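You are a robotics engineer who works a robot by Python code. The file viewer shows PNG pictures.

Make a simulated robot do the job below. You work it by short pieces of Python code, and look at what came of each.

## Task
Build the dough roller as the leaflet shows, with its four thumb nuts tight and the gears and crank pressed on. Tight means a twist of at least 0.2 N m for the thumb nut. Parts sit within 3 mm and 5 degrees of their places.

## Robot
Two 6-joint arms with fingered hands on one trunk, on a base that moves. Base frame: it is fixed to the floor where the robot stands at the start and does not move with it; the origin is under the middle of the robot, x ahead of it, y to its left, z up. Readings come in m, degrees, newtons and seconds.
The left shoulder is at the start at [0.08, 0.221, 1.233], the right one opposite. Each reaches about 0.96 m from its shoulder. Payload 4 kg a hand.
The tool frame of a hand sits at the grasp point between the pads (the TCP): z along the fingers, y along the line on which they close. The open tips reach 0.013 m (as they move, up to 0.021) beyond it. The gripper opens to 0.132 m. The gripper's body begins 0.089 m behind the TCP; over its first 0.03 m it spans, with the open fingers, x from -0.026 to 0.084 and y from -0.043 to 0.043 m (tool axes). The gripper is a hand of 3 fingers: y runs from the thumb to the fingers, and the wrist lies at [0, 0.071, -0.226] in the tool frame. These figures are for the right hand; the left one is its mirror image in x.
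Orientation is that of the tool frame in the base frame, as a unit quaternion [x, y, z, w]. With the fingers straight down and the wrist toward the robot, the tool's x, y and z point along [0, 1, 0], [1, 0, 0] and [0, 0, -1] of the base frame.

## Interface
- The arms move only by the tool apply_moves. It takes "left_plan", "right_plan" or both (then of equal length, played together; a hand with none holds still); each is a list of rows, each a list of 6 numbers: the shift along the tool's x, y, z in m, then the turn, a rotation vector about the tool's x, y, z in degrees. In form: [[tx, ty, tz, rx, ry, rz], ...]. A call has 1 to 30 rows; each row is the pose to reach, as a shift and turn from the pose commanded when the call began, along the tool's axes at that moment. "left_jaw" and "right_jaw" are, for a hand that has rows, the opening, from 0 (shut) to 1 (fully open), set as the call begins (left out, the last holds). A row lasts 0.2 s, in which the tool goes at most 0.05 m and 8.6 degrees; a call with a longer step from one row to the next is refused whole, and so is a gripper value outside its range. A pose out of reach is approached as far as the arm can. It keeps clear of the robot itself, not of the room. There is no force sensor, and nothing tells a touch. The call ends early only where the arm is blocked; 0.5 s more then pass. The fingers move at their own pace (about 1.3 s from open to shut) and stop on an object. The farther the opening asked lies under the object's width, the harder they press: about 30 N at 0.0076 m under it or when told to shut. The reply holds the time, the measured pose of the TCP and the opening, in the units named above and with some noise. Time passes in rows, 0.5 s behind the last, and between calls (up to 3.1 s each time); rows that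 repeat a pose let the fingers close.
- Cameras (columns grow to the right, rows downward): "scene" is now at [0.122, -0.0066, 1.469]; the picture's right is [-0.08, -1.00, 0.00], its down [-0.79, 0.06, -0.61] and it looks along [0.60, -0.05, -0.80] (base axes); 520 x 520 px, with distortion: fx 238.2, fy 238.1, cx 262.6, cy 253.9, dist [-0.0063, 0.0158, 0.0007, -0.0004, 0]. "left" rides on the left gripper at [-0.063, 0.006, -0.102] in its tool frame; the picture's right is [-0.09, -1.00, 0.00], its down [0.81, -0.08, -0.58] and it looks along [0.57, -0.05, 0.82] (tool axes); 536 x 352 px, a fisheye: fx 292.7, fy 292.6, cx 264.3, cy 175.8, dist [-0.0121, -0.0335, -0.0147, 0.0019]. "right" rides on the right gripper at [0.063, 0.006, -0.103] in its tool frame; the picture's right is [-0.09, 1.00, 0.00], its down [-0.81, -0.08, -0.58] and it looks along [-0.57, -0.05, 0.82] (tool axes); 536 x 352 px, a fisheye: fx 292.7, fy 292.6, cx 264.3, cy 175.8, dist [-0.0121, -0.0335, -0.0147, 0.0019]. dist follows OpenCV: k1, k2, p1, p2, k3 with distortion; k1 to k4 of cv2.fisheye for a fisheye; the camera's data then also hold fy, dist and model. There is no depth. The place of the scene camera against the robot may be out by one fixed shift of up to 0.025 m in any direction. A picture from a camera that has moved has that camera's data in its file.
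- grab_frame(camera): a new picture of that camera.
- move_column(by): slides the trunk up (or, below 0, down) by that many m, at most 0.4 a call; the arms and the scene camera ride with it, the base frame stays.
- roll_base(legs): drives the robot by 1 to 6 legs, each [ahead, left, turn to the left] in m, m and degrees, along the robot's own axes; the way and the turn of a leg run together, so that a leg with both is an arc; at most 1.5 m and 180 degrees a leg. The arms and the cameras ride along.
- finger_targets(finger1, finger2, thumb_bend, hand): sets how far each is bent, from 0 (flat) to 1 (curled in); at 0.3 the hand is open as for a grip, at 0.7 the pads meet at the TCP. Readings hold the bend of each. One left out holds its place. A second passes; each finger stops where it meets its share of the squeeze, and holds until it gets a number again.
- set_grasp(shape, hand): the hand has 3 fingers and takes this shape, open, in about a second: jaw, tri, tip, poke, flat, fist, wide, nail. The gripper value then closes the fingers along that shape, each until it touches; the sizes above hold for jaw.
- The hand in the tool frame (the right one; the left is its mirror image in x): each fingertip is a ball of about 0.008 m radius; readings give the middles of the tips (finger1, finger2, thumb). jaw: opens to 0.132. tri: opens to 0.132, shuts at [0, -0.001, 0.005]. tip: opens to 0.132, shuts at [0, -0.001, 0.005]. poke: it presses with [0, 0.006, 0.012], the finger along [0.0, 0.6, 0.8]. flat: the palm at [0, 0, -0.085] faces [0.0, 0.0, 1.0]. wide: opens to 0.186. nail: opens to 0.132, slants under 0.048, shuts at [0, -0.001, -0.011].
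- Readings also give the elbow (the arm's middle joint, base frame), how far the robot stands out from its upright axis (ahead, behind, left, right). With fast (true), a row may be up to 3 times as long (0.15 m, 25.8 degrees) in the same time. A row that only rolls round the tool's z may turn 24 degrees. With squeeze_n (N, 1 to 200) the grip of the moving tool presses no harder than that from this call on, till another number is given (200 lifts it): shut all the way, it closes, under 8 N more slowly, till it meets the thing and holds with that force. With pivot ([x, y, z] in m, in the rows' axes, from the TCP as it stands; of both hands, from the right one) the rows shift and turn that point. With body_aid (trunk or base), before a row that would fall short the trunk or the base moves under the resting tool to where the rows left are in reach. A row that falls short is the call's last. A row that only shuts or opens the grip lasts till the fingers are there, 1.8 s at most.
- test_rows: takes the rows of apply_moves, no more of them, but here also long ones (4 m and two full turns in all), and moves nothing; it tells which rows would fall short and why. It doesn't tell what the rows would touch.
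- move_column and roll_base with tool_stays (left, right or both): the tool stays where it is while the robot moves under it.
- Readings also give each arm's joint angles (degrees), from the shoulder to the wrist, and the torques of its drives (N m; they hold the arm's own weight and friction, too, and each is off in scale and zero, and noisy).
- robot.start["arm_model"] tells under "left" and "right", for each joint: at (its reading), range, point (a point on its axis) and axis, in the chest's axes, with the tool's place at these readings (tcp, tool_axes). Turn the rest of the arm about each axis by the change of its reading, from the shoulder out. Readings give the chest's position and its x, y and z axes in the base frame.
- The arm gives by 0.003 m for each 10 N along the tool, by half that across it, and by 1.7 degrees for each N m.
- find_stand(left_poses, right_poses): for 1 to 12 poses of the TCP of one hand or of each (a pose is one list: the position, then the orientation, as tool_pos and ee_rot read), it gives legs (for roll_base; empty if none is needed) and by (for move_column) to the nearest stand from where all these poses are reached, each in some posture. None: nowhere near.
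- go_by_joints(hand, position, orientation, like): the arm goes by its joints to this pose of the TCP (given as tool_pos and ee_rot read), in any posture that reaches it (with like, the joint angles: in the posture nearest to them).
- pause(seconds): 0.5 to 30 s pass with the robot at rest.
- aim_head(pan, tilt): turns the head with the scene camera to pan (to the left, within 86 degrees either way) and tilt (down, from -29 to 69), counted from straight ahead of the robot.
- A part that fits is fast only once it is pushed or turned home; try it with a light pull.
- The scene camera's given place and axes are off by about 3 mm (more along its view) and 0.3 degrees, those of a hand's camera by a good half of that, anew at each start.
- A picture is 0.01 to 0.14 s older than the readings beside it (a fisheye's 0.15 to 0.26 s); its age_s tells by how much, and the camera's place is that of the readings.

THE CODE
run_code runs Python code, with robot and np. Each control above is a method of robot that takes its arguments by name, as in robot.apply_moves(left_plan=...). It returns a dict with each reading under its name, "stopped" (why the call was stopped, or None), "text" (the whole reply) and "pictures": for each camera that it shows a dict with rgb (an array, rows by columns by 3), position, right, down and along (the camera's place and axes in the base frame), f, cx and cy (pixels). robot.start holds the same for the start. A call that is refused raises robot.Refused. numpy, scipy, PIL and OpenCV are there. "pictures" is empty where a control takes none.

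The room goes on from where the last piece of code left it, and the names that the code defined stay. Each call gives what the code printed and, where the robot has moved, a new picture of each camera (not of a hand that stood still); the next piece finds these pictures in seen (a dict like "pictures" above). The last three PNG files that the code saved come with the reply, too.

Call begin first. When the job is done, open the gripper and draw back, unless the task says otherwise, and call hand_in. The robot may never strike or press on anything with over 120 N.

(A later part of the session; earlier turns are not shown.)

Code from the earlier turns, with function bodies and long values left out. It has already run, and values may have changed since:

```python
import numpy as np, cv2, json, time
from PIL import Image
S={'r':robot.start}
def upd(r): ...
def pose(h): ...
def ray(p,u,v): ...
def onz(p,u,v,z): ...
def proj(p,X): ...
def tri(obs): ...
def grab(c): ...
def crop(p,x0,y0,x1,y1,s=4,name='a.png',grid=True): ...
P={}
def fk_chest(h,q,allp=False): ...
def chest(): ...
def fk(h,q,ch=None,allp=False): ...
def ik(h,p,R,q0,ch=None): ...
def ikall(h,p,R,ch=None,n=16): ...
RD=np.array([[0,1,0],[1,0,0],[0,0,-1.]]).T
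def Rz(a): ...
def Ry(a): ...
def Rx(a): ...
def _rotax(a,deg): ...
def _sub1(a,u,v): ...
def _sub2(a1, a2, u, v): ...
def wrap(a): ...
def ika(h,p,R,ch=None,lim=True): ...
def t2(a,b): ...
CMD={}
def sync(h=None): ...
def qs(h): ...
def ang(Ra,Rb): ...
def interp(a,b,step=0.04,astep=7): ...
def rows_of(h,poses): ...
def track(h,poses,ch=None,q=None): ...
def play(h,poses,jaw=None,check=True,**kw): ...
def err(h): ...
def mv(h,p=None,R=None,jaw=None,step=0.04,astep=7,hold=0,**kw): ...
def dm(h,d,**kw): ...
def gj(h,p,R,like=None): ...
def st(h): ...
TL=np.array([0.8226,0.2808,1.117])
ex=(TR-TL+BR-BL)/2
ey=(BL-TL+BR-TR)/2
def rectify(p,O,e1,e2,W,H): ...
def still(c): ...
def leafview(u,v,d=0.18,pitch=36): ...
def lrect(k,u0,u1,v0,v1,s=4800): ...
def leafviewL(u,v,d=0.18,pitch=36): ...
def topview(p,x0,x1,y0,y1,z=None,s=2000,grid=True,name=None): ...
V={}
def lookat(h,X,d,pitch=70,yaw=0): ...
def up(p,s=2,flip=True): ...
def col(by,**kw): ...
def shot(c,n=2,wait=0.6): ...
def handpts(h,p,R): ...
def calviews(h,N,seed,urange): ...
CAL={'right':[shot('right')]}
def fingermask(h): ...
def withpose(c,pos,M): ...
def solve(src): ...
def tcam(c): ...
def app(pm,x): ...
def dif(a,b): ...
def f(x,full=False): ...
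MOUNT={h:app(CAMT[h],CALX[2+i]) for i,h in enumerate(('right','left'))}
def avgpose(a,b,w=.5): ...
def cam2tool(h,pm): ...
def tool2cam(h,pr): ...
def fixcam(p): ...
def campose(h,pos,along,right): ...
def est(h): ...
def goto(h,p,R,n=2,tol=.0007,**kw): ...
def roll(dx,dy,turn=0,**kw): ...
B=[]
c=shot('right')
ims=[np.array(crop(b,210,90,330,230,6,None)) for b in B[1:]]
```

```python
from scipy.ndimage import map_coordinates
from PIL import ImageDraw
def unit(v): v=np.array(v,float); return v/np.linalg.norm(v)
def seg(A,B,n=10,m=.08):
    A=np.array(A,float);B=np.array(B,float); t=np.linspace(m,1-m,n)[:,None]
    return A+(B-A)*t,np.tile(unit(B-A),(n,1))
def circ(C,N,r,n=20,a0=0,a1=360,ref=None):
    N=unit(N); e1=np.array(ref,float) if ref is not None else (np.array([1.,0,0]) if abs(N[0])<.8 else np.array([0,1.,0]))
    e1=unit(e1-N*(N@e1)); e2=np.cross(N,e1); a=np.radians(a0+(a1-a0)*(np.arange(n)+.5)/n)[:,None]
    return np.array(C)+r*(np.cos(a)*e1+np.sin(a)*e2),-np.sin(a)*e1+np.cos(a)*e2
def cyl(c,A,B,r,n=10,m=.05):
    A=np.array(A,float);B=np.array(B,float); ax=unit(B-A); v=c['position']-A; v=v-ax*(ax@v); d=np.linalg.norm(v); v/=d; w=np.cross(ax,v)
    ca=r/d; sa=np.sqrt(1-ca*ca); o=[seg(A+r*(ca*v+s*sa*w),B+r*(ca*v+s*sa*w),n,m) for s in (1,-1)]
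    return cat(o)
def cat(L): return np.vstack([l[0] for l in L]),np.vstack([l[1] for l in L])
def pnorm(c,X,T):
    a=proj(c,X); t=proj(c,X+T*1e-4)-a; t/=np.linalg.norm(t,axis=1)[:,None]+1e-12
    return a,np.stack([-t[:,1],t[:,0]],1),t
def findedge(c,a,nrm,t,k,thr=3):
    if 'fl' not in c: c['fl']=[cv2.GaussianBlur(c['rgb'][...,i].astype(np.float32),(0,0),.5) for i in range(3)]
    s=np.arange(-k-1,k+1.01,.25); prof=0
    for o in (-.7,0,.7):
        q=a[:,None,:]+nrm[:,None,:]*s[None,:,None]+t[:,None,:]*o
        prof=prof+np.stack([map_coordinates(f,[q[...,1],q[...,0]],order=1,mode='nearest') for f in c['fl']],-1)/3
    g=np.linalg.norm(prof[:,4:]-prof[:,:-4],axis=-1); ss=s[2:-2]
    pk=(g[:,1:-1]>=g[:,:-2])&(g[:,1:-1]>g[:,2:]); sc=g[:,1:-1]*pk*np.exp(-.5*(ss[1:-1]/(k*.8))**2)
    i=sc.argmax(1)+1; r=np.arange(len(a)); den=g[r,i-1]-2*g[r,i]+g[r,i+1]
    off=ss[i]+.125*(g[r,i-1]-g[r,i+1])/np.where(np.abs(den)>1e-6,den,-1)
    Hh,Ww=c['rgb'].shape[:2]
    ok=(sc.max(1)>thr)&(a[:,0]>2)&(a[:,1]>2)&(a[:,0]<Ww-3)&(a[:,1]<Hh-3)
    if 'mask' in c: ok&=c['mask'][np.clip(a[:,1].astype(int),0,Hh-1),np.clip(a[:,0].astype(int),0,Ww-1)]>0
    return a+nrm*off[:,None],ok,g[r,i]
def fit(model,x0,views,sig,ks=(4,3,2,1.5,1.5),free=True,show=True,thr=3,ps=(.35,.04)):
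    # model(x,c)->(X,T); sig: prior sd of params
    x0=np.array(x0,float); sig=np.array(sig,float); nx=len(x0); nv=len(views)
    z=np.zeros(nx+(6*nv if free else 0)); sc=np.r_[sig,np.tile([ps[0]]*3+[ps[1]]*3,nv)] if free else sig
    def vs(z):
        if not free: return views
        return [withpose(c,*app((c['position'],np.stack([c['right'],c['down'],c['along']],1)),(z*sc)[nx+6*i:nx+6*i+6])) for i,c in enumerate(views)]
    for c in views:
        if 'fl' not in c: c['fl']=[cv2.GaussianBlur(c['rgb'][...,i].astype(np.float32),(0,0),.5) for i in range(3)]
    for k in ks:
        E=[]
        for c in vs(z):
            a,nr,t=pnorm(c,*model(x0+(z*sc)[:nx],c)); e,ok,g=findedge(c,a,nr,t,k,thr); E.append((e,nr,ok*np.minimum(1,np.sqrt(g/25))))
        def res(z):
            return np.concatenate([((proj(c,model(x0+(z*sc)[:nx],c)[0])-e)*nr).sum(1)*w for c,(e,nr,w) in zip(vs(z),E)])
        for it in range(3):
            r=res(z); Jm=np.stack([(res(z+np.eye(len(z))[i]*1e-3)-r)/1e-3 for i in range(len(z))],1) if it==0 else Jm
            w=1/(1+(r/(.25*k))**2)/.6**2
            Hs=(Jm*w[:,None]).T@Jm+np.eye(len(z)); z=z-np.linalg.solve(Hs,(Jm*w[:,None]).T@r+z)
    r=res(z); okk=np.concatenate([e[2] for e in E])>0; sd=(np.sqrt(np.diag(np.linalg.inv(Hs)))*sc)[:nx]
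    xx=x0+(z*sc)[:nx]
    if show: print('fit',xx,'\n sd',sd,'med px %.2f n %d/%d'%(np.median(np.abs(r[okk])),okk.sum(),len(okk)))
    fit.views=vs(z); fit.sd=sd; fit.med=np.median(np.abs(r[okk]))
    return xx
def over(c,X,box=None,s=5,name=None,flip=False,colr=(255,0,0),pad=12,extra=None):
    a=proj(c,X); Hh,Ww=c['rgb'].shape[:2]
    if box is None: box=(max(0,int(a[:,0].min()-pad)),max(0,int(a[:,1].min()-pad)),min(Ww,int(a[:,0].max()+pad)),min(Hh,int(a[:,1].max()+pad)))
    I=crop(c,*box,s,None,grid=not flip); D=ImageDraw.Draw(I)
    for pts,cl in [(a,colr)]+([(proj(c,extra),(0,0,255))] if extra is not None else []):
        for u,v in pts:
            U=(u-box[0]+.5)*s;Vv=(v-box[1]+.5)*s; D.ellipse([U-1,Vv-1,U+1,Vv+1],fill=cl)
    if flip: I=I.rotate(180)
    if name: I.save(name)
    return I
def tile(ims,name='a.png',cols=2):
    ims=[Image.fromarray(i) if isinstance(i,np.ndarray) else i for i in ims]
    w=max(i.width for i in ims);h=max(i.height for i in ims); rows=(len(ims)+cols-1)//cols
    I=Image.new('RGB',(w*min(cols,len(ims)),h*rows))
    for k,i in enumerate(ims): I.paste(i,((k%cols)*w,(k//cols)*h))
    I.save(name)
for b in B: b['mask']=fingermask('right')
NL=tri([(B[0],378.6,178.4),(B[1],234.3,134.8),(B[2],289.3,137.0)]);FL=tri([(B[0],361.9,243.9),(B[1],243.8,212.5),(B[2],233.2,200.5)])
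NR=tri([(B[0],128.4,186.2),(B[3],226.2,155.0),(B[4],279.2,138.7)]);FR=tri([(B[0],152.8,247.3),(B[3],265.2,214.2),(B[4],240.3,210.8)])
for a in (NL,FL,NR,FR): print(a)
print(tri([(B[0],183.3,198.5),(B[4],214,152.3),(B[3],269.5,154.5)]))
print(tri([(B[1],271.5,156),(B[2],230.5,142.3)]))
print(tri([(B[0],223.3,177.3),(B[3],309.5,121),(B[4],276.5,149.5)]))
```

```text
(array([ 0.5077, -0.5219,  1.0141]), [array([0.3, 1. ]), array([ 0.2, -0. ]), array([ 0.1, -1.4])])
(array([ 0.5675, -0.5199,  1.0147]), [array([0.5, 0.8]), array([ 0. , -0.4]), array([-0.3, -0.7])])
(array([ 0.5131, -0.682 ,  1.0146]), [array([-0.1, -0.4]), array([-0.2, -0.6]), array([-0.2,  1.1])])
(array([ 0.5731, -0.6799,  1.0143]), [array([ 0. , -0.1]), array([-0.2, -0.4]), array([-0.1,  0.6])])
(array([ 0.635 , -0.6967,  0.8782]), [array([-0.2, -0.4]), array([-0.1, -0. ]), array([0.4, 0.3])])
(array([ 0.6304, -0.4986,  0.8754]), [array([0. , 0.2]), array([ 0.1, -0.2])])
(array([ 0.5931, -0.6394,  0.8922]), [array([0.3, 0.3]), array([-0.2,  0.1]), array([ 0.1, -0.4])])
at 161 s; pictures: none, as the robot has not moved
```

```python
def basemodel(x,c):
    cx,cy,yaw,zp,zt,a,b,r,xp,xm,yp,ym=x; R=Rz(yaw); O=np.array([cx,cy,0]); L=[]
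    Wd=lambda *p: O+R@np.array(p)
    for sx in(1,-1):
        for sy in (1,-1):
            L.append(cyl(c,Wd(sx*a,sy*b,zp+.06),Wd(sx*a,sy*b,zt-.002),r,14))
            C=Wd(sx*a,sy*b,zt); v=C-c['position']; v[2]=0
            L.append(circ(C,[0,0,1],r-.0008,5,-40,40,v))
    L.append(seg(Wd(xp,yp,zp),Wd(xp,-ym,zp),25)); L.append(seg(Wd(xp,yp,zp),Wd(-xm,yp,zp),25)); L.append(seg(Wd(xp,-ym,zp),Wd(-xm,-ym,zp),25));L.append(seg(Wd(-xm,yp,zp),Wd(-xm,-ym,zp),25))
    return cat(L)
xb=fit(basemodel,[.5403,-.601,2,.876,1.0144,.03,.08,.004,.092,.092,.099,.099],B,[.002,.002,1,.003,.002,.001,.001,.0005,.005,.005,.005,.005])
tile([over(c,basemodel(xb,c)[0],(110,0,420,280),3) for c in fit.views[:4]])
```

```text
fit [ 0.5405 -0.601   2.1715  0.8746  1.0151  0.0301  0.0802  0.0038  0.0951  0.0934  0.0999  0.1005] 
 sd [0.0003 0.0002 0.0368 0.0007 0.0003 0.0001 0.0002 0.     0.0003 0.0002 0.0003 0.0003] med px 0.14 n 870/1160
at 161 s; pictures: a.png
```

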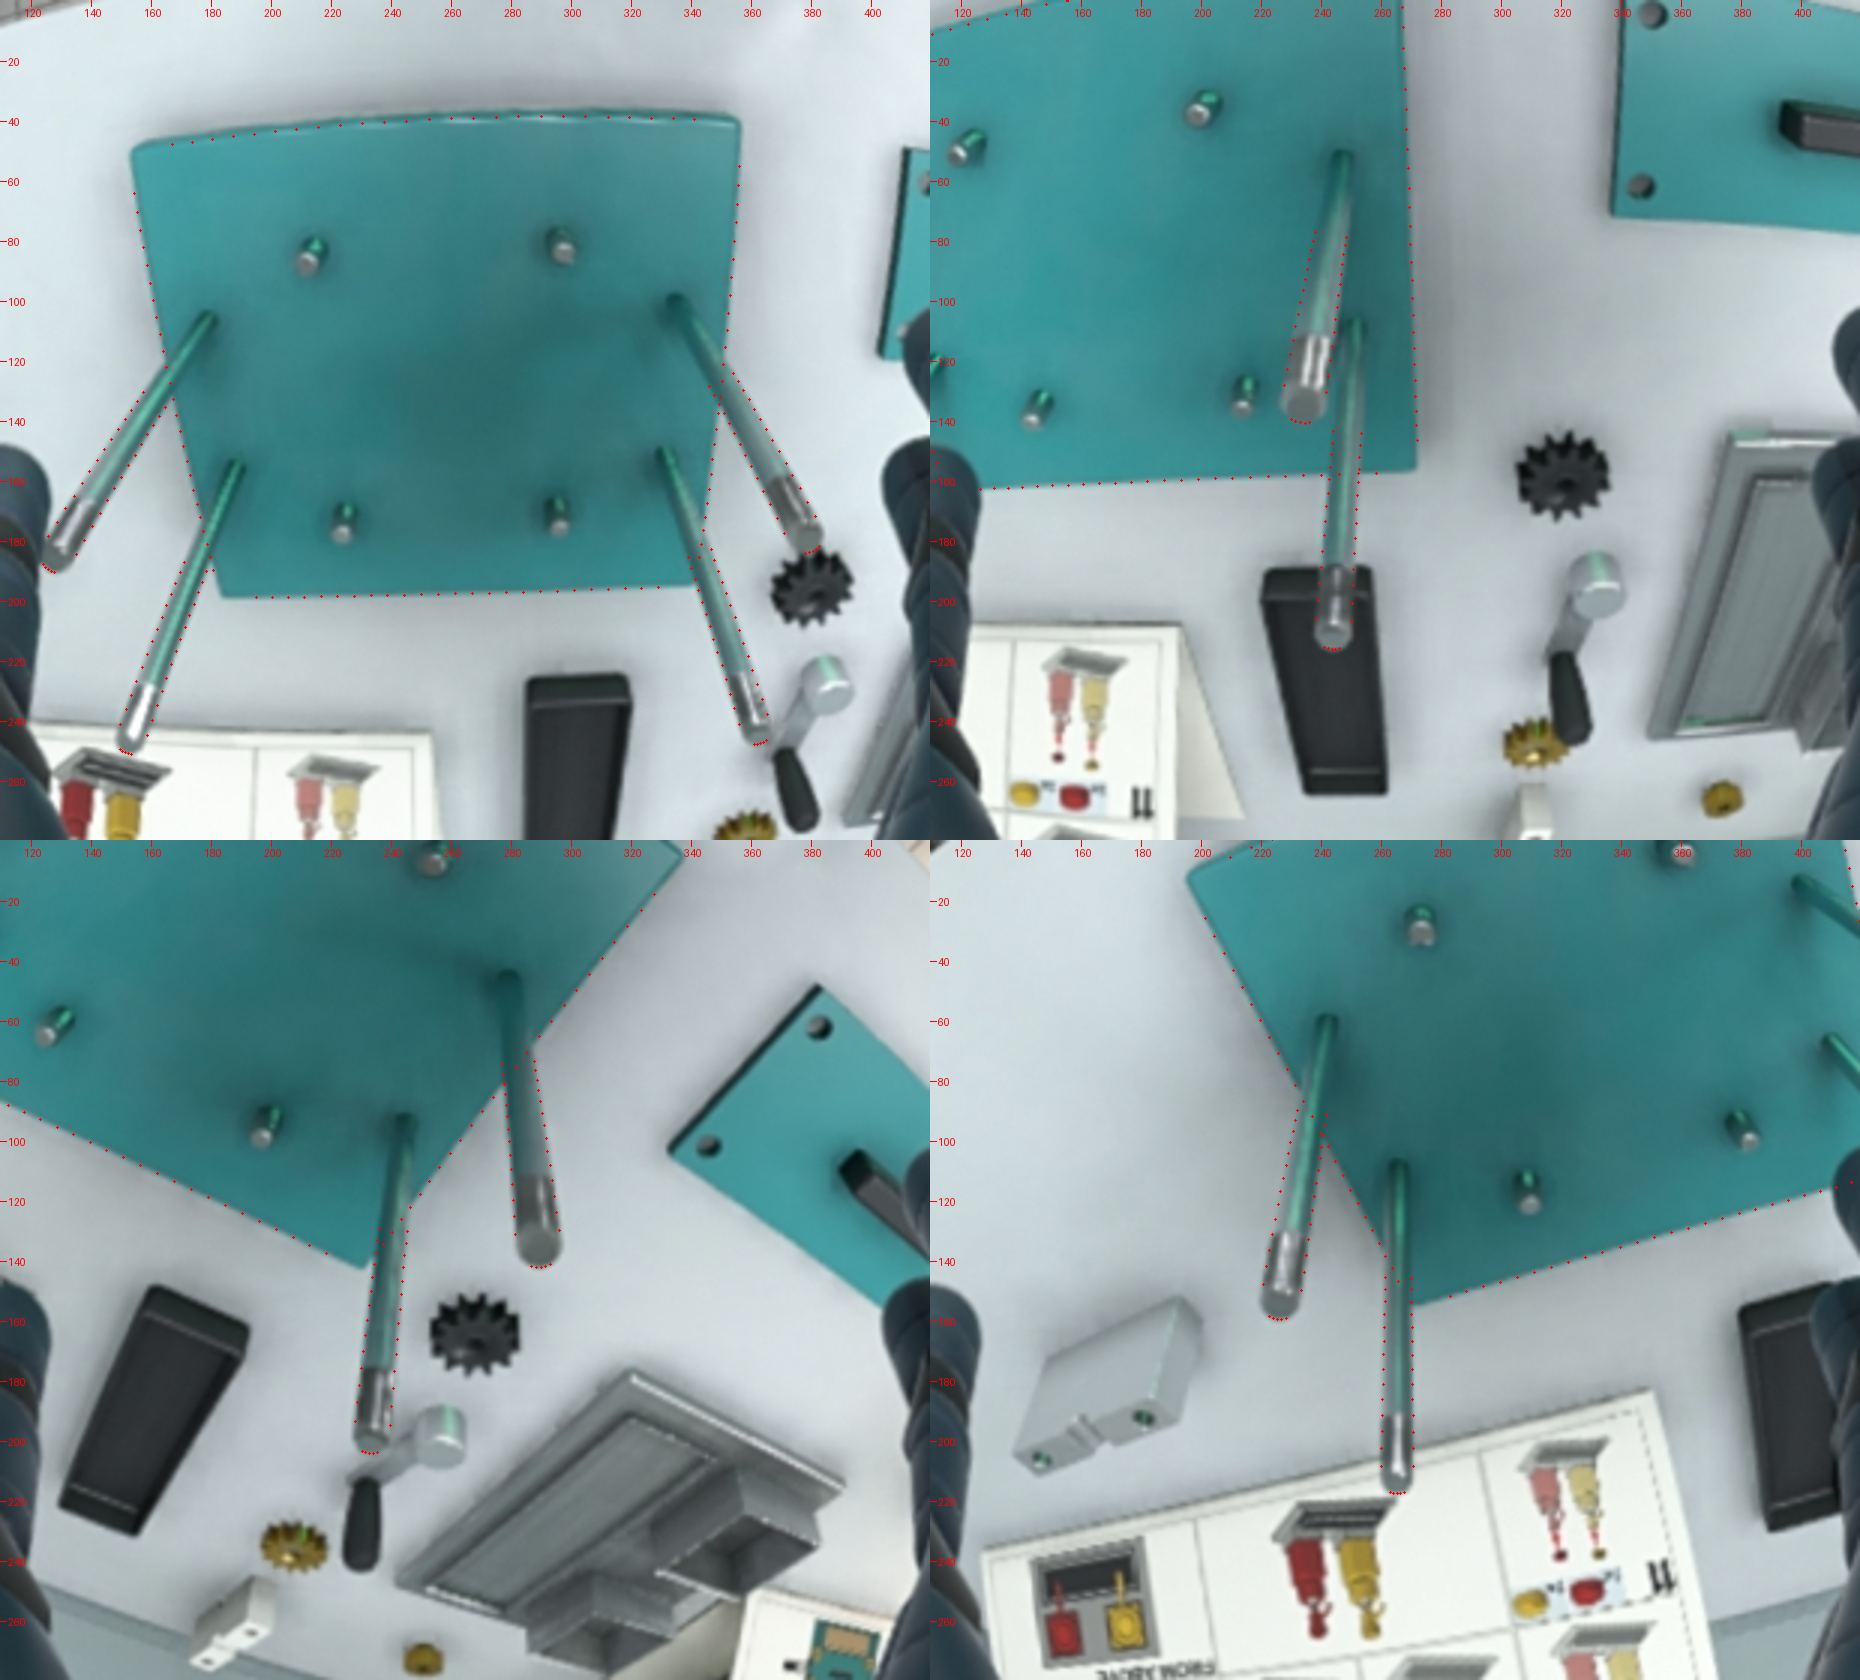

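```python
BASE=dict(c=np.array([.5405,-.601]),yaw=2.17,zp=.875,zt=1.015)
def BW(x,y,z): return np.r_[BASE['c'],0]+Rz(BASE['yaw'])@np.array([x,y,0.])+[0,0,z]
def HD(yaw): return Rz(yaw)@RD
def ikn(h,p,R,ch=None):
    o=[(q,m) for q,m in ika(h,p,R,ch) if q[5]<0]
    return o[0] if o else (None,-1)
def margins(h,poses,bx,by,bz,byaw=0):
    ch=(np.array([bx,by,bz]),Rz(byaw)); return [round(float(ikn(h,np.array(p),R,ch)[1])) for p,R in poses]
PL=[([.55,-.15,.92],HD(90)),([.55,-.15,1.05],HD(90)),(BW(0,.08,1.09),HD(92)),(BW(0,.08,.92),HD(92))]
PR=[([.63,-.82,.92],HD(190)),([.63,-.82,1.05],HD(190)),(BW(0,-.08,1.09),HD(272)),(BW(0,-.08,.92),HD(272))]
for bx in (0,.08):
  for by in (-.4,-.5,-.6,-.7):
    for bz in (1.53,1.58): print(bx,by,bz,margins('left',PL,bx,by,bz),margins('right',PR,bx,by,bz))
print(tri([(B[3],146.3,197),(B[4],68,119.5)]),tri([(B[3],181,192.5),(B[4],115,130)]))
```

```text
0 -0.4 1.53 [17, 1, 26, 48] [35, 25, -1, 14]
0 -0.4 1.58 [24, 7, 32, 46] [41, 28, -1, 21]
0 -0.5 1.53 [12, -1, 17, 39] [21, 14, -1, 20]
0 -0.5 1.58 [20, 1, 24, 46] [25, 17, 5, 27]
0 -0.6 1.53 [11, -1, 10, 31] [7, 3, 7, 28]
0 -0.6 1.58 [22, -1, 15, 37] [9, 4, 13, 35]
0 -0.7 1.53 [-1, -1, 2, 22] [-1, -1, 15, 37]
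0 -0.7 1.58 [-1, 2, 8, 29] [-1, -1, 21, 44]
0.08 -0.4 1.53 [13, -1, 23, 47] [36, 27, -1, 9]
0.08 -0.4 1.58 [19, 3, 30, 54] [41, 30, -1, 15]
0.08 -0.5 1.53 [6, -1, 16, 38] [22, 15, -1, 17]
0.08 -0.5 1.58 [13, -1, 22, 45] [26, 18, 2, 24]
0.08 -0.6 1.53 [2, -1, 8, 29] [6, 3, 5, 27]
0.08 -0.6 1.58 [10, -1, 14, 36] [8, 4, 12, 33]
0.08 -0.7 1.53 [4, -1, -1, 20] [-1, -1, 14, 36]
0.08 -0.7 1.58 [16, -1, 5, 26] [-1, -1, 20, 43]
(array([ 0.6313, -0.8667,  0.9071]), [array([1.5, 3.8]), array([ 1.2, -4.9])]) (array([ 0.6198, -0.802 ,  0.9198]), [array([-0.1, -0.2]), array([-0. ,  0.2])])
at 161 s; pictures: none, as the robot has not moved
```

```python
sync()
mv('right',[.5,-.72,1.12],Ry(-25)@HD(110))
col(.05); sync()
def gjn(h,p,R,show=True):
    q,m=ikn(h,np.array(p),R); assert q is not None
    q0=qs(h); pts=np.array([handpts(h,*fk(h,q0+(q-q0)*t)) for t in np.linspace(0,1,15)]).reshape(-1,3)
    if show: print(q,m,'box',pts.min(0),pts.max(0))
    return q,pts
pR,RR=np.array([.45,-.65,1.17]),Ry(-30)@HD(260); pLf,RLf=np.array([.45,.05,1.17]),Ry(-30)@HD(100)
qR,_=gjn('right',pR,RR); qL,_=gjn('left',pLf,RLf); st('right'); st('left')
```

```text
[  38.7561   -3.9129    0.      127.1048   58.0899 -110.7557   78.2541] 4.244282849886304 box [ 0.3265 -0.8783  1.147 ] [ 0.6076 -0.5595  1.5098]
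[  38.9116   -4.5646    0.      127.792    57.9613 -110.4985   78.4576] 4.501534892099855 box [ 0.3264 -0.0337  1.1513] [0.5966 0.1843 1.4196]
right t 163.4 pos [0.5015, -0.7202, 1.1686] err [0. 0. 0.] [0. 0. 0.] gap 0.1321 q [23.8, -1.8, 0.0, 125.9, 159.5, 74.3, 51.0]
left t 163.4 pos [0.5014, 0.1006, 1.2201] err [0. 0. 0.] [0. 0. 0.] gap 0.1318 q [19.4, 3.1, 0.0, 131.1, -27.2, -90.6, -121.4]
at 163 s; pictures: scene, right, left
```

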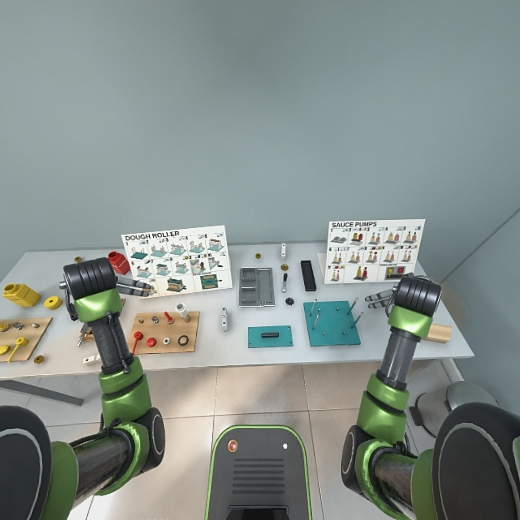

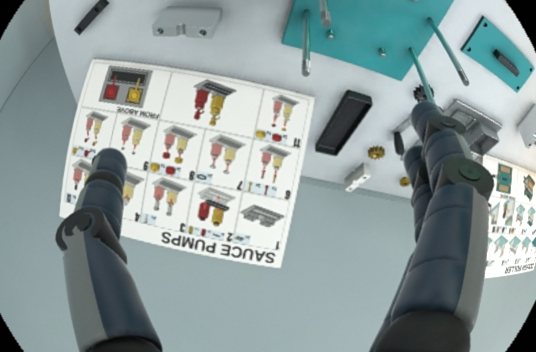

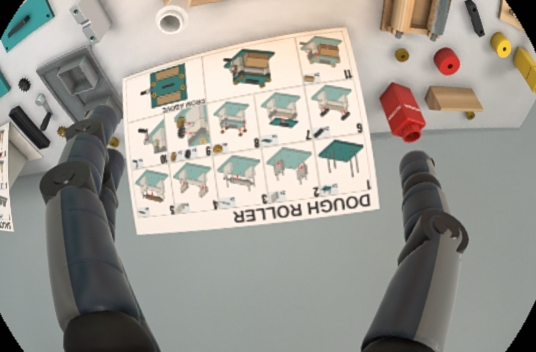

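```python
pR,RR=np.array([.5,-.58,1.17]),Ry(-35)@HD(255); pLf,RLf=np.array([.5,-.02,1.17]),Ry(-35)@HD(105)
qR,_=gjn('right',pR,RR); qL,_=gjn('left',pLf,RLf)
gj('right',pR,RR,qR); gj('left',pLf,RLf,qL); st('right'); st('left')
roll(0.0,-.15)
```

```text
[ 24.8119  -7.0161   0.     127.4722  53.8263 -92.7055  83.8591] 19.52779609822244 box [ 0.3555 -0.86    1.1468] [ 0.627  -0.4954  1.4914]
[ 24.7649  -7.5869   0.     128.041   53.5519 -92.2917  84.1464] 18.958993596149412 box [ 0.3555 -0.1021  1.1467] [0.6123 0.1843 1.4196]
right t 172.9 pos [0.5, -0.5796, 1.1691] err [ 0.   0.4 -0.9] [-0.26  0.06 -0.02] gap 0.1321 q [24.9, -7.1, 0.0, 127.8, 53.7, -92.9, 83.9]
left t 172.9 pos [0.5, -0.0194, 1.1708] err [0.  0.6 0.8] [-0.04  0.15  0.16] gap 0.1318 q [24.9, -7.7, 0.0, 128.3, 53.6, -92.4, 84.4]
base [-0.0008, -0.4487, -0.3] [0.0016, -0.4509, 1.5805] [1.0, -0.0037, -0.0014] [0.532, 0.29, 0.409, 0.416]
at 175 s; pictures: scene, right, left
```

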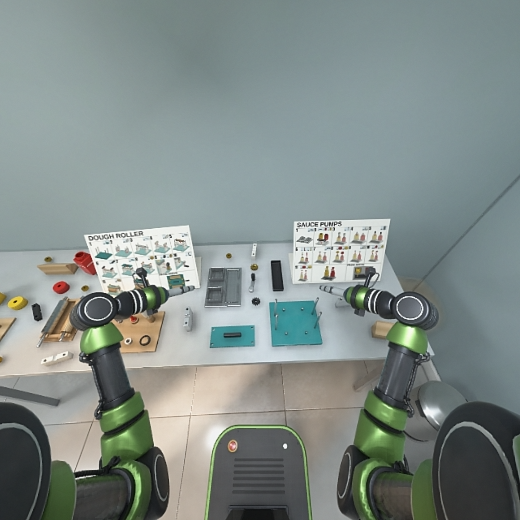

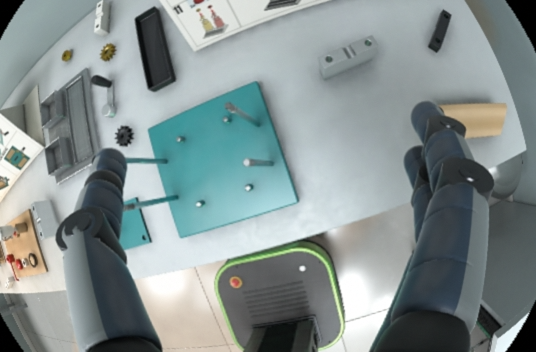

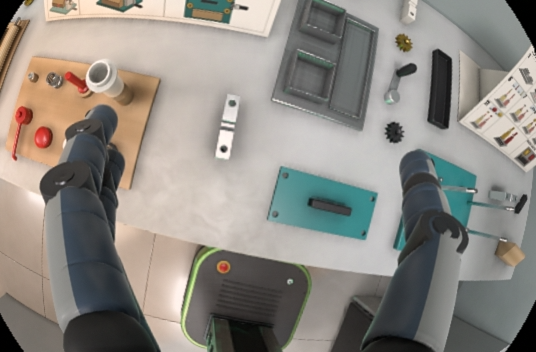

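```python
def lookT(h,X,R,d):
    M=R@MOUNT[h][1]; return cam2tool(h,(np.array(X)-M[:,2]*d,M))
def shotm(h,**kw):
    c=shot(h,**kw)
    if S['r'][h+'_finger_gap']>.125 and S['r'][h+'_shape']=='jaw': c['mask']=fingermask(h)
    return c
K=[]
for R,d,dy in ((Ry(-30)@HD(95),.19,0),(Ry(-5)@HD(105),.19,-.0),(Ry(-10)@HD(130),.19,0)):
    p,R=lookT('left',[.55,-.15+dy,.915],R,d); print(p,handpts('left',p,R)[:,2].min()); mv('left',p,R); K.append(shotm('left'))
tile([crop(c,190,90,340,260,5,None) for c in K],cols=3)
```

```text
[ 0.5621 -0.1409  0.982 ] 0.9669898575698996
[ 0.587  -0.1334  0.9704] 0.955504138540491
[ 0.5713 -0.1174  0.9715] 0.9492038416586785
at 182 s; pictures: scene, left
```

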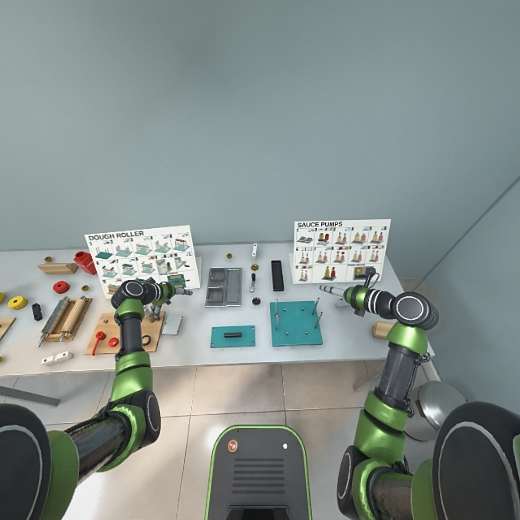

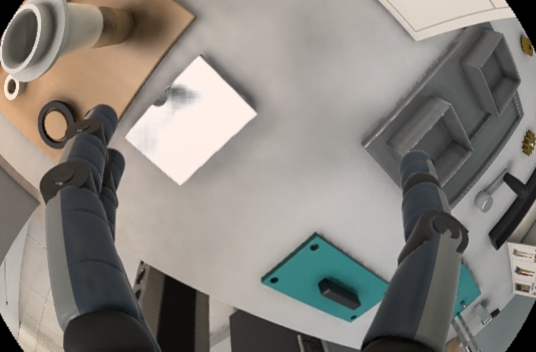

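```python
tile([up(c,1.7,False) for c in K]+[np.array(crop(seen['scene'],100,260,280,380,5,None))],cols=2)
for c in K: print(c['T'][0],c['q'],c['cmd'][0])
```

```text
[ 0.5615 -0.1361  0.982 ] [ 24.2   2.5   0.   88.5  50.1 -82.9  57.1] [ 0.5621 -0.1409  0.982 ]
[ 0.5869 -0.1303  0.9704] [ 19.6  18.3   0.   71.1  41.5 -88.9  83.1] [ 0.587  -0.1334  0.9704]
[ 0.5699 -0.1129  0.9719] [ 22.6   8.8   0.   82.8  43.7 -72.9  98.3] [ 0.5713 -0.1174  0.9715]
at 182 s; pictures: a.png
```

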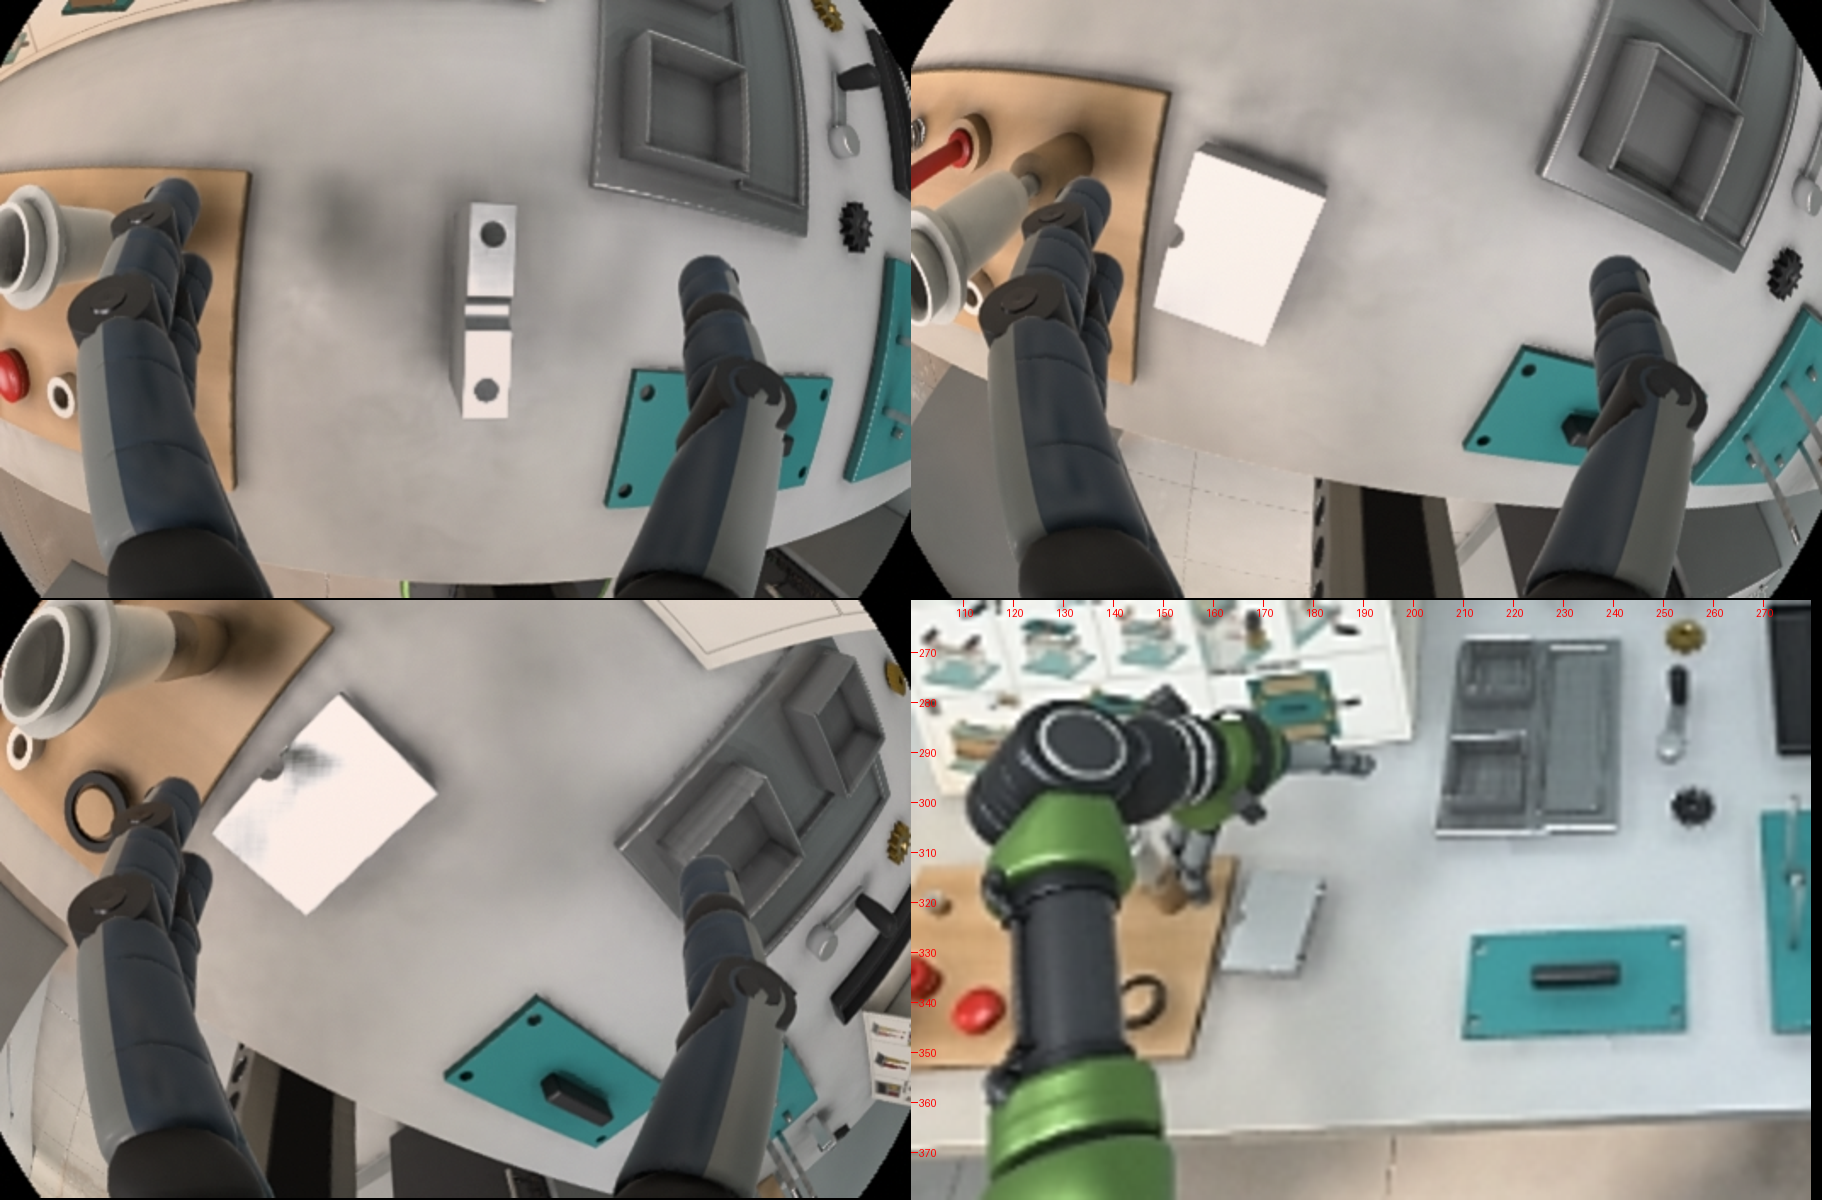

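```python
def boxedges(c,O,R,dims,n=14,skip=()):
    # O centre, dims full; visible edges only
    hs=np.array(dims)/2; cp=R.T@(c['position']-O); L=[]
    for ax in range(3):
        a,b=[i for i in range(3) if i!=ax]
        for sa in(1,-1):
            for sb in(1,-1):
                vis=c.get('_vis',{}).get((id(skip),ax,sa,sb))
                A=np.zeros(3);A[a]=sa*hs[a];A[b]=sb*hs[b];A[ax]=-hs[ax];Bq=A.copy();Bq[ax]=hs[ax]
                L.append((seg(O+R@A,O+R@Bq,n),(sa*cp[a]-hs[a],sb*cp[b]-hs[b]),(ax,sa,sb)))
    return L
def visbox(c,O,R,dims,O0,R0,n=14,mg=.012):
    L=boxedges(c,O,R,dims,n); L0=boxedges(c,O0,R0,dims,1)
    return cat([l[0] for l,l0 in zip(L,L0) if max(l0[1])>mg])
print('upright holes',[tri([(V['b'],535-u/3+.33,351-v/3+.33),(K[0],a/1.7-.2,b/1.7-.2)]) for u,v,a,b in((518,290,492,234),(497,436,486,390))])
cs=[tri([(K[1],(a-911)/1.7-.2,b/1.7-.2),(K[2],u/1.7-.2,(v-600)/1.7-.2)]) for a,b,u,v in((1197,152,340,693),(1325,198,437,795),(1264,346,306,915),(1154,305,213,833))]
for c in cs: print(c)
tile([crop(K[0],240,100,340,260,7,None),crop(V['b'],330,150,400,270,7,None)])
```

```text
upright holes [(array([ 0.5767, -0.1574,  0.92  ]), [array([ 0.8, -0.5]), array([ 1.3, -0.5])]), (array([ 0.5172, -0.1647,  0.9198]), [array([ 0.6, -0.3]), array([ 0.8, -0.4])])]
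(array([ 0.5742, -0.0646,  0.8753]), [array([-0.6, -0.9]), array([0.1, 1.1])])
(array([ 0.5695, -0.1245,  0.8734]), [array([0.2, 0.4]), array([-0. , -0.5])])
(array([ 0.4836, -0.1191,  0.8716]), [array([-0.1, -0.2]), array([0. , 0.3])])
(array([ 0.4899, -0.0588,  0.8738]), [array([0.1, 0.1]), array([-0. , -0.2])])
at 182 s; pictures: a.png
```

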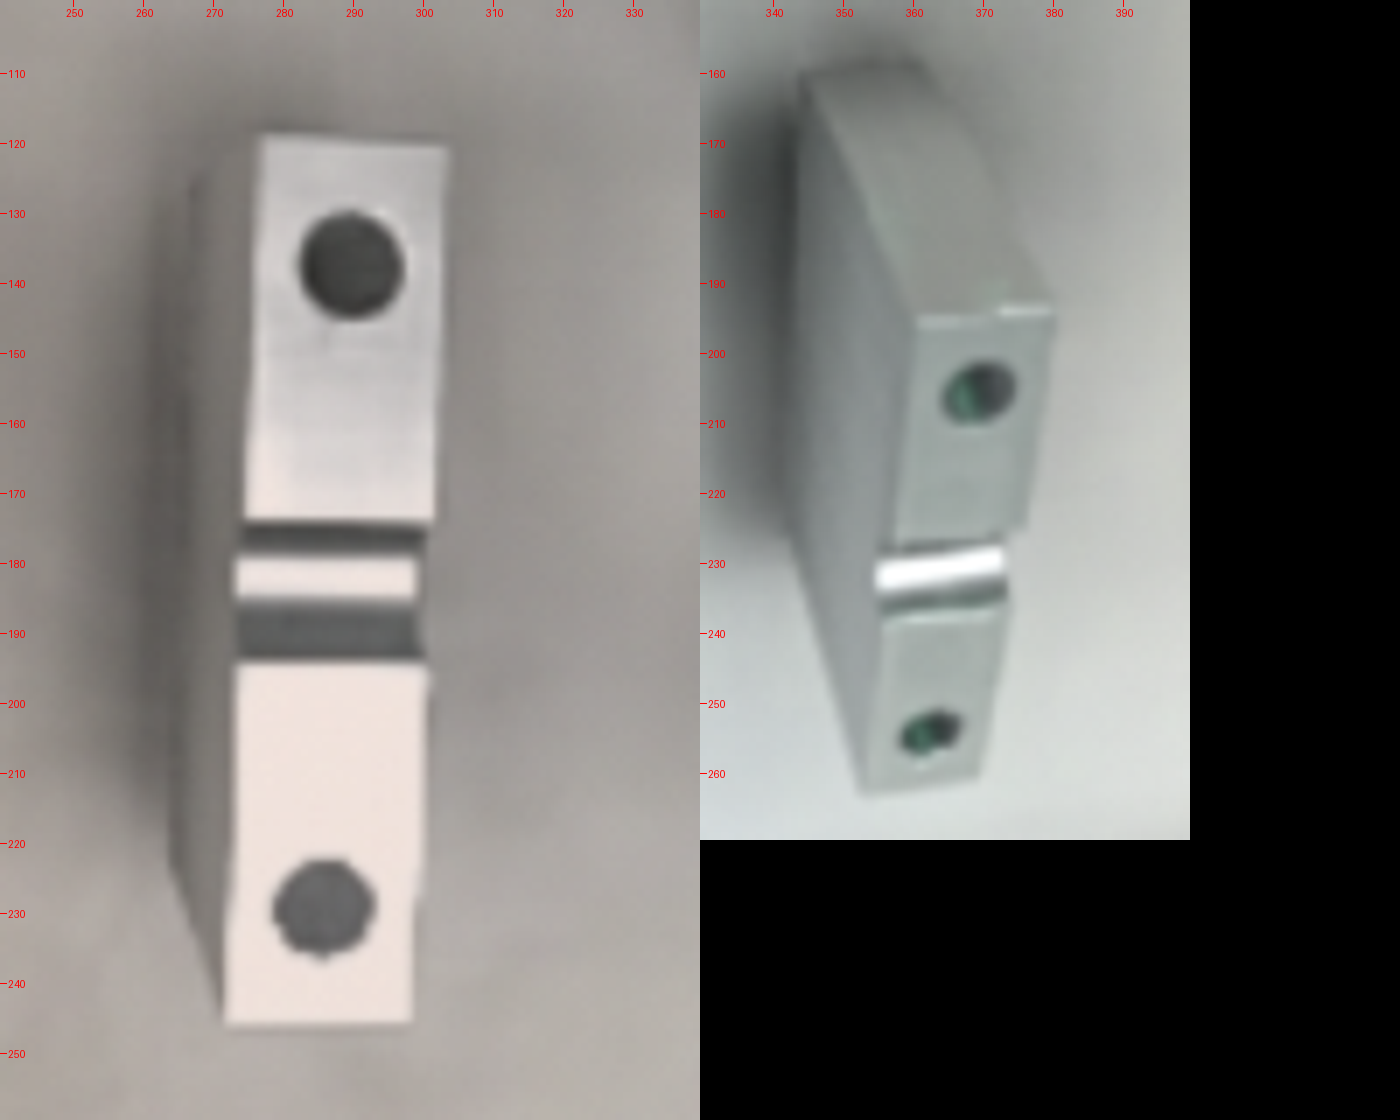

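```python
def flatblock(x,c):
    R=Rz(x[2]); O=np.array([x[0],x[1],x[3]-x[6]/2]); 
    return visbox(c,O,R,(x[4],x[5],x[6]),np.array([.529,-.092,.866]),Rz(-3.9))
xf=fit(flatblock,[.529,-.092,-3.9,.875,.084,.06,.018],K[1:],[.003,.003,2,.003,.002,.002,.002])
tile([over(c,flatblock(xf,c)[0],None,6) for c in fit.views])
print('white top',tri([(K[0],13,146),(K[2],25,43)]),tri([(K[0],13,146),(K[1],5,160),(K[2],25,43),(P['s3'],256.4,245.3)]))
print('white top',tri([(CAL['right'][4],1022-536,403-352),(CAL['right'][5],1590-1072,521-352),(K[2],25,43)]))
```

```text
fit [ 0.5293 -0.0913 -3.7591  0.8738  0.085   0.0608  0.0161] 
 sd [0.0007 0.0003 0.1336 0.0015 0.0006 0.0005 0.0008] med px 0.20 n 191/196
white top (array([ 0.5506, -0.0028,  0.9856]), [array([-2.1,  1.4]), array([ 3.2, -1.1])]) (array([0.552 , 0.005 , 0.9836]), [array([-7. , -2.5]), array([-5.2, -2.5]), array([ -0.4, -12.4]), array([4.1, 3.6])])
white top (array([ 0.5548, -0.0068,  0.9945]), [array([1. , 0.8]), array([ 1.1, -2.1]), array([ 0.7, -3.1])])
at 182 s; pictures: a.png
```

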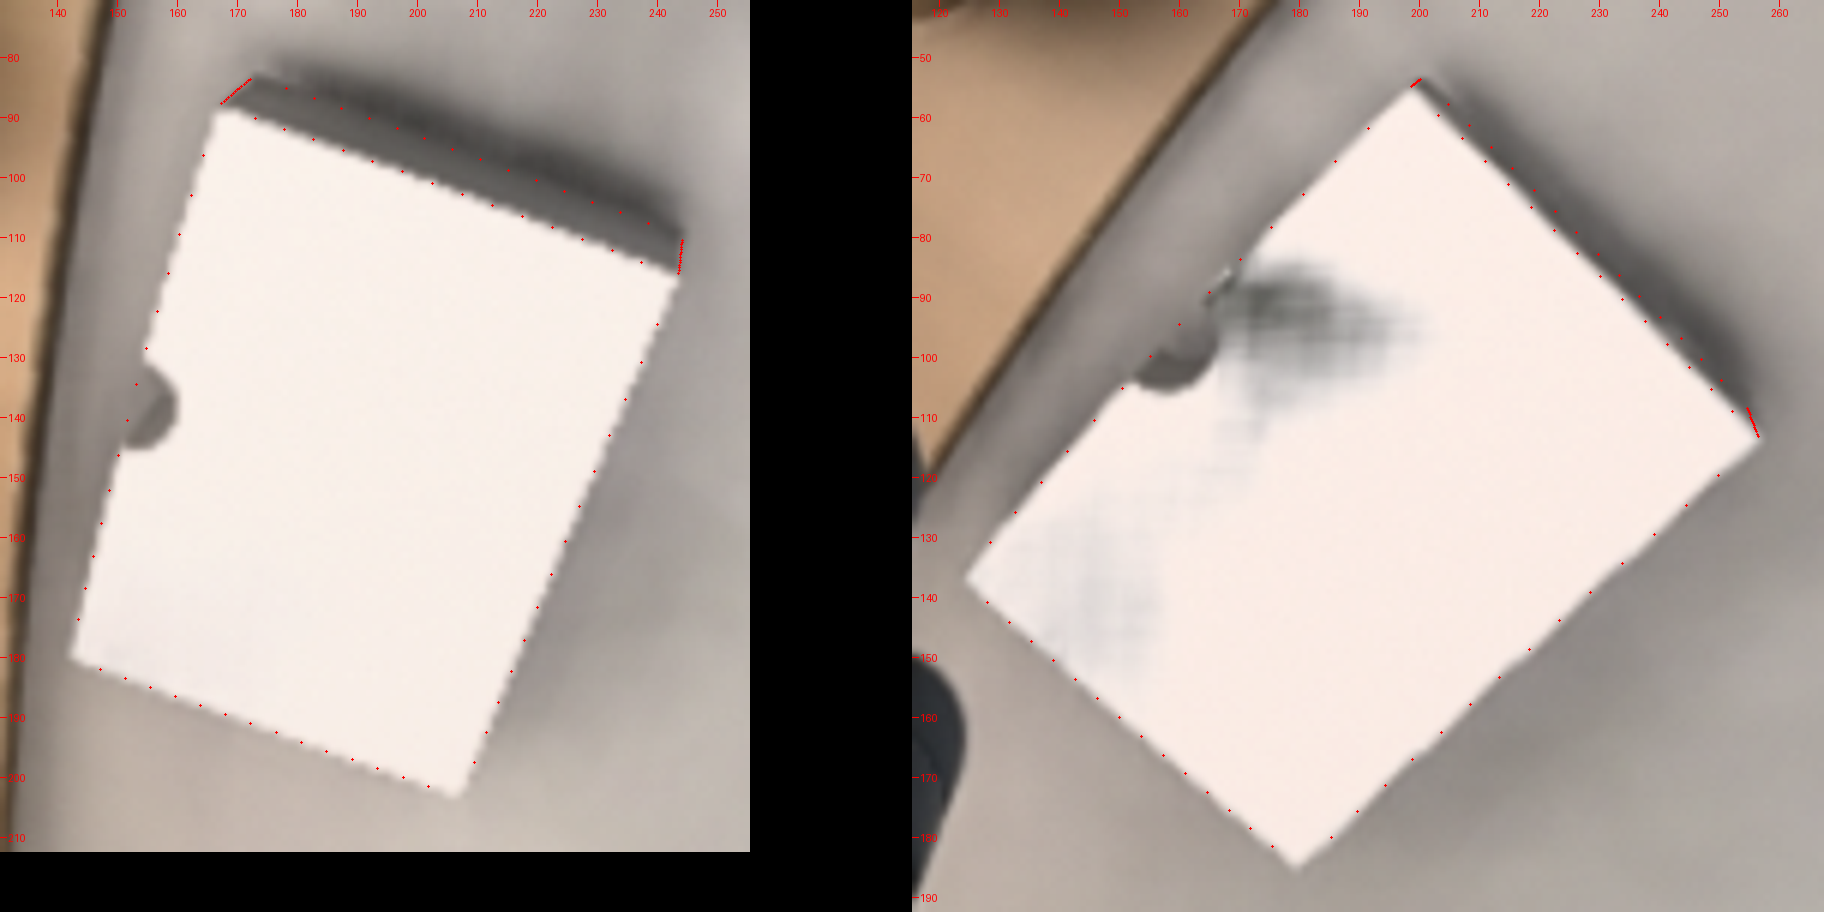

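```python
ZT=0.860
# obstacles: name -> (centre xy, yaw, half sizes xy, ztop)
OBS={'pumpR':((.553,-.005),0,(.02,.02),.995),'boardR':((.51,.10),2,(.09,.14),.875),'boardRs':((.53,.13),2,(.06,.09),.93),
 'stand':((.735,-.28),2,(.11,.075),.905),'tray':((.79,-.525),2,(.09,.032),.88),
 'botR':((.83,.39),2,(.035,.035),.995),'botY':((.64,.72),2,(.04,.04),.995),'boardY':((.49,.73),2,(.09,.14),.93),'pumpY':((.53,.82),0,(.02,.02),.995),
 'capR':((.72,.47),0,(.03,.03),.895),'capY':((.64,.61),0,(.03,.03),.895),'cradle':((.57,.38),2,(.115,.062),.915),
 'top':((.49,-.33),2,(.045,.092),.89),'crank':((.735,-.40),0,(.04,.015),.92),'blk2':((.625,-.83),10,(.01,.044),.921),'ramp2':((.49,-.99),2,(.03,.07),.92),'ramp1':((.83,.54),2,(.03,.07),.92),
 'plate':((.5405,-.601),2.2,(.095,.1),.876)}
for i,(a,b) in enumerate(((1,1),(1,-1),(-1,1),(-1,-1))): OBS['rod%d'%i]=(tuple(BW(.03*a,.08*b,0)[:2]),0,(.004,.004),1.015)
def leafcorners(pic,pts,z): return [onz(pic,u,v,zz) for (u,v),zz in zip(pts,z)]
print(leafcorners(P['s4'],[],[]))
L2=[tri([(V['c'],535-829/3,351-265/3),(B[4],249,218)])[0],tri([(V['c'],535-1460/3,351-307/3),(B[4],12,135)])[0]]; print(L2)
LEAF=[(TL,ex,ey)]
e2=L2[1]-L2[0]; bk=unit(np.cross([0,0,1],e2)); LEAF.append((L2[0]+bk*.157+[0,0,.253],e2,-(bk*.157+np.array([0,0,.253]))))
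def handsph(h,p,R,gap):
    sx=1 if h=='right' else -1; g=gap/2; L=[]
    for x,s in((.012,1),(-.012,1),(0,-1)):
        pl=np.array([[x,s*.028,-.09,.014],[x,s*max(.04,g*.55+.03),-.045,.012],[x,s*(g+.012),-.015,.009],[x,s*(g+.008),.005,.008]])
        for a,b in zip(pl[:-1],pl[1:]): L+=[a+(b-a)*t for t in(0,.5)]
        L.append(pl[-1])
    L+=[[0,.012,-.115,.03],[0,-.012,-.115,.03],[0,.01,-.145,.045],[0,.04,-.185,.048],[0,.07,-.226,.065]]
    L+=[[sx*.068,y,-.108,.02] for y in(-.012,.006,.024)]+[[sx*.07,.006,-.13,.022]]
    L=np.array(L); return p+L[:,:3]@R.T,L[:,3]
def clear(h,poses,gap=None,ignore=(),q=None,ch=None):
    gap=S['r'][h+'_finger_gap'] if gap is None else gap; best={}; q=qs(h) if q is None else q
    for p,R in poses:
        X,r=handsph(h,p,R,gap)
        o=ika(h,p,R,ch)
        if o:
            q=min(o,key=lambda x:np.abs(x[0]-q).max())[0]; pts=fk(h,q,ch,allp=True)[2]
            F=pts[3]+(pts[5]-pts[3])*np.linspace(0,.9,8)[:,None]; X=np.vstack([X,F]); r=np.r_[r,[.07]+[.055]*7]
        d={}
        for k,(c,yw,hs,zt) in OBS.items():
            if k in ignore: continue
            l=(X-np.r_[c,0])@Rz(yw); v=np.stack([np.abs(l[:,0])-hs[0],np.abs(l[:,1])-hs[1],X[:,2]-zt],1)
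            d[k]=(np.linalg.norm(np.maximum(v,0),axis=1)+np.minimum(v.max(1),0)-r).min()
        xe=(X-[.37,0,0])@Rz(2.1)[:,0]
        if 'table' not in ignore:
            v=np.stack([-xe,X[:,2]-ZT],1); d['table']=(np.linalg.norm(np.maximum(v,0),axis=1)+np.minimum(v.max(1),0)-r).min()
        d['wall']=(.62-xe-r).min()
        for i,(O,a,b) in enumerate(LEAF):
            for j,bb in enumerate((b,b*[-.0,-.0,1]+np.r_[-b[:2]*.45,0])):
                u=np.clip((X-O)@a/(a@a),0,1); v=np.clip((X-O)@bb/(bb@bb),0,1); d['leaf%d%d'%(i,j)]=(np.linalg.norm(X-O-u[:,None]*a-v[:,None]*bb,axis=1)-r).min()
        for k in d: best[k]=min(best.get(k,9),d[k])
    return sorted([(round(float(v)*1000),k) for k,v in best.items()])[:3]
def smv(h,p=None,R=None,minc=8,ignore=(),gap=None,precise=False,**kw):
    p=CMD[h][0] if p is None else np.array(p,float); R=CMD[h][1] if R is None else R
    c=clear(h,interp(CMD[h],(p,R),.015,5),gap,ignore)
    if c[0][0]<minc: raise Exception('too close %s'%c)
    return goto(h,p,R,**kw) if precise else mv(h,p,R,**kw)
CMD['left']=K[2]['T']
print(clear('left',interp(K[0]['T'],K[1]['T'])+interp(K[1]['T'],K[2]['T'])))
smv('left',CMD['left'][0]+[0,-.03,.06]); smv('left',[.5,-.17,1.17],Ry(-35)@HD(105))
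G1=(np.array([.5293,-.0913,.8745]),HD(176.24))
for by in (.2,.25,.3,.35):
    print(by,margins('right',[G1,(G1[0]+[0,-.03,.15],G1[1])]+[(np.array([.5,-.15,1.08]),Rx(a)@G1[1]) for a in(0,30,60,90)],0,by,1.53))
for by in (-.1,0.):
    print(by,margins('right',[G1,(G1[0]+[0,-.03,.15],G1[1])]+[(np.array([.5,-.15,1.08]),Rx(a)@G1[1]) for a in(0,30,60,90)],0,by,1.53))
```

```text
[]
[array([ 0.7363, -0.6117,  0.8623]), array([ 0.7106, -0.9864,  0.8979])]
[(12, 'pumpR'), (56, 'stand'), (78, 'boardR')]
0.2 [0, 2, 5, 2, 0, 2]
0.25 [10, 9, 11, 7, 4, 8]
0.3 [19, 15, 17, 11, 9, -1]
0.35 [26, 21, 22, 16, 15, -1]
-0.1 [38, 23, 18, 18, 8, -1]
0.0 [23, 10, 6, 4, -1, -1]
at 184 s; pictures: scene, left
```

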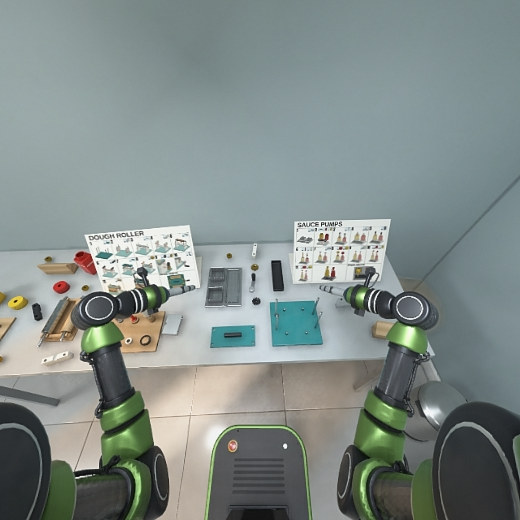

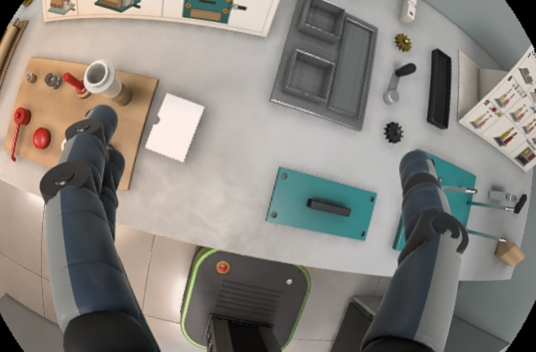

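```python
c=seen['scene']
a=onz(c,293,282,.862); b=onz(c,381,279,.862); print(a,b,np.linalg.norm(a-b),onz(c,293,219,1.118),onz(c,390,219,1.118))
e2=b-a; bk=unit(np.cross([0,0,1],e2)); LEAF[1]=(a+bk*.157+[0,0,.255],e2,-(bk*.157+np.array([0,0,.255])))
G1=(np.array([.5293,-.0913,.8745]),HD(-3.76))
for by in (-.45,-.35,-.3):
  for bx in (0,-.05):
    print(bx,by,margins('left',[(G1[0]+[0,0,.08],G1[1]),G1,(G1[0]+[0,-.06,0],G1[1]),(np.array([.52,-.15,.8745]),HD(30)),(np.array([.52,-.15,.8745]),HD(-20))],bx,by,1.5805))
print(clear('left',[G1],.105))
```

```text
[ 0.7492 -0.5962  0.862 ] [ 0.7644 -1.0222  0.862 ] 0.42626420560064887 [ 0.9095 -0.5851  1.118 ] [ 0.9078 -1.0104  1.118 ]
0 -0.45 [-1, -1, 13, 11, 12]
-0.05 -0.45 [5, -1, -1, -1, -1]
0 -0.35 [-1, 11, 11, 11, 9]
-0.05 -0.35 [-1, -1, -1, -1, -1]
0 -0.3 [-1, 11, 13, 13, 10]
-0.05 -0.3 [-1, -1, -1, -1, -1]
[(2, 'table'), (26, 'pumpR'), (37, 'boardR')]
at 184 s; pictures: none, as the robot has not moved
```

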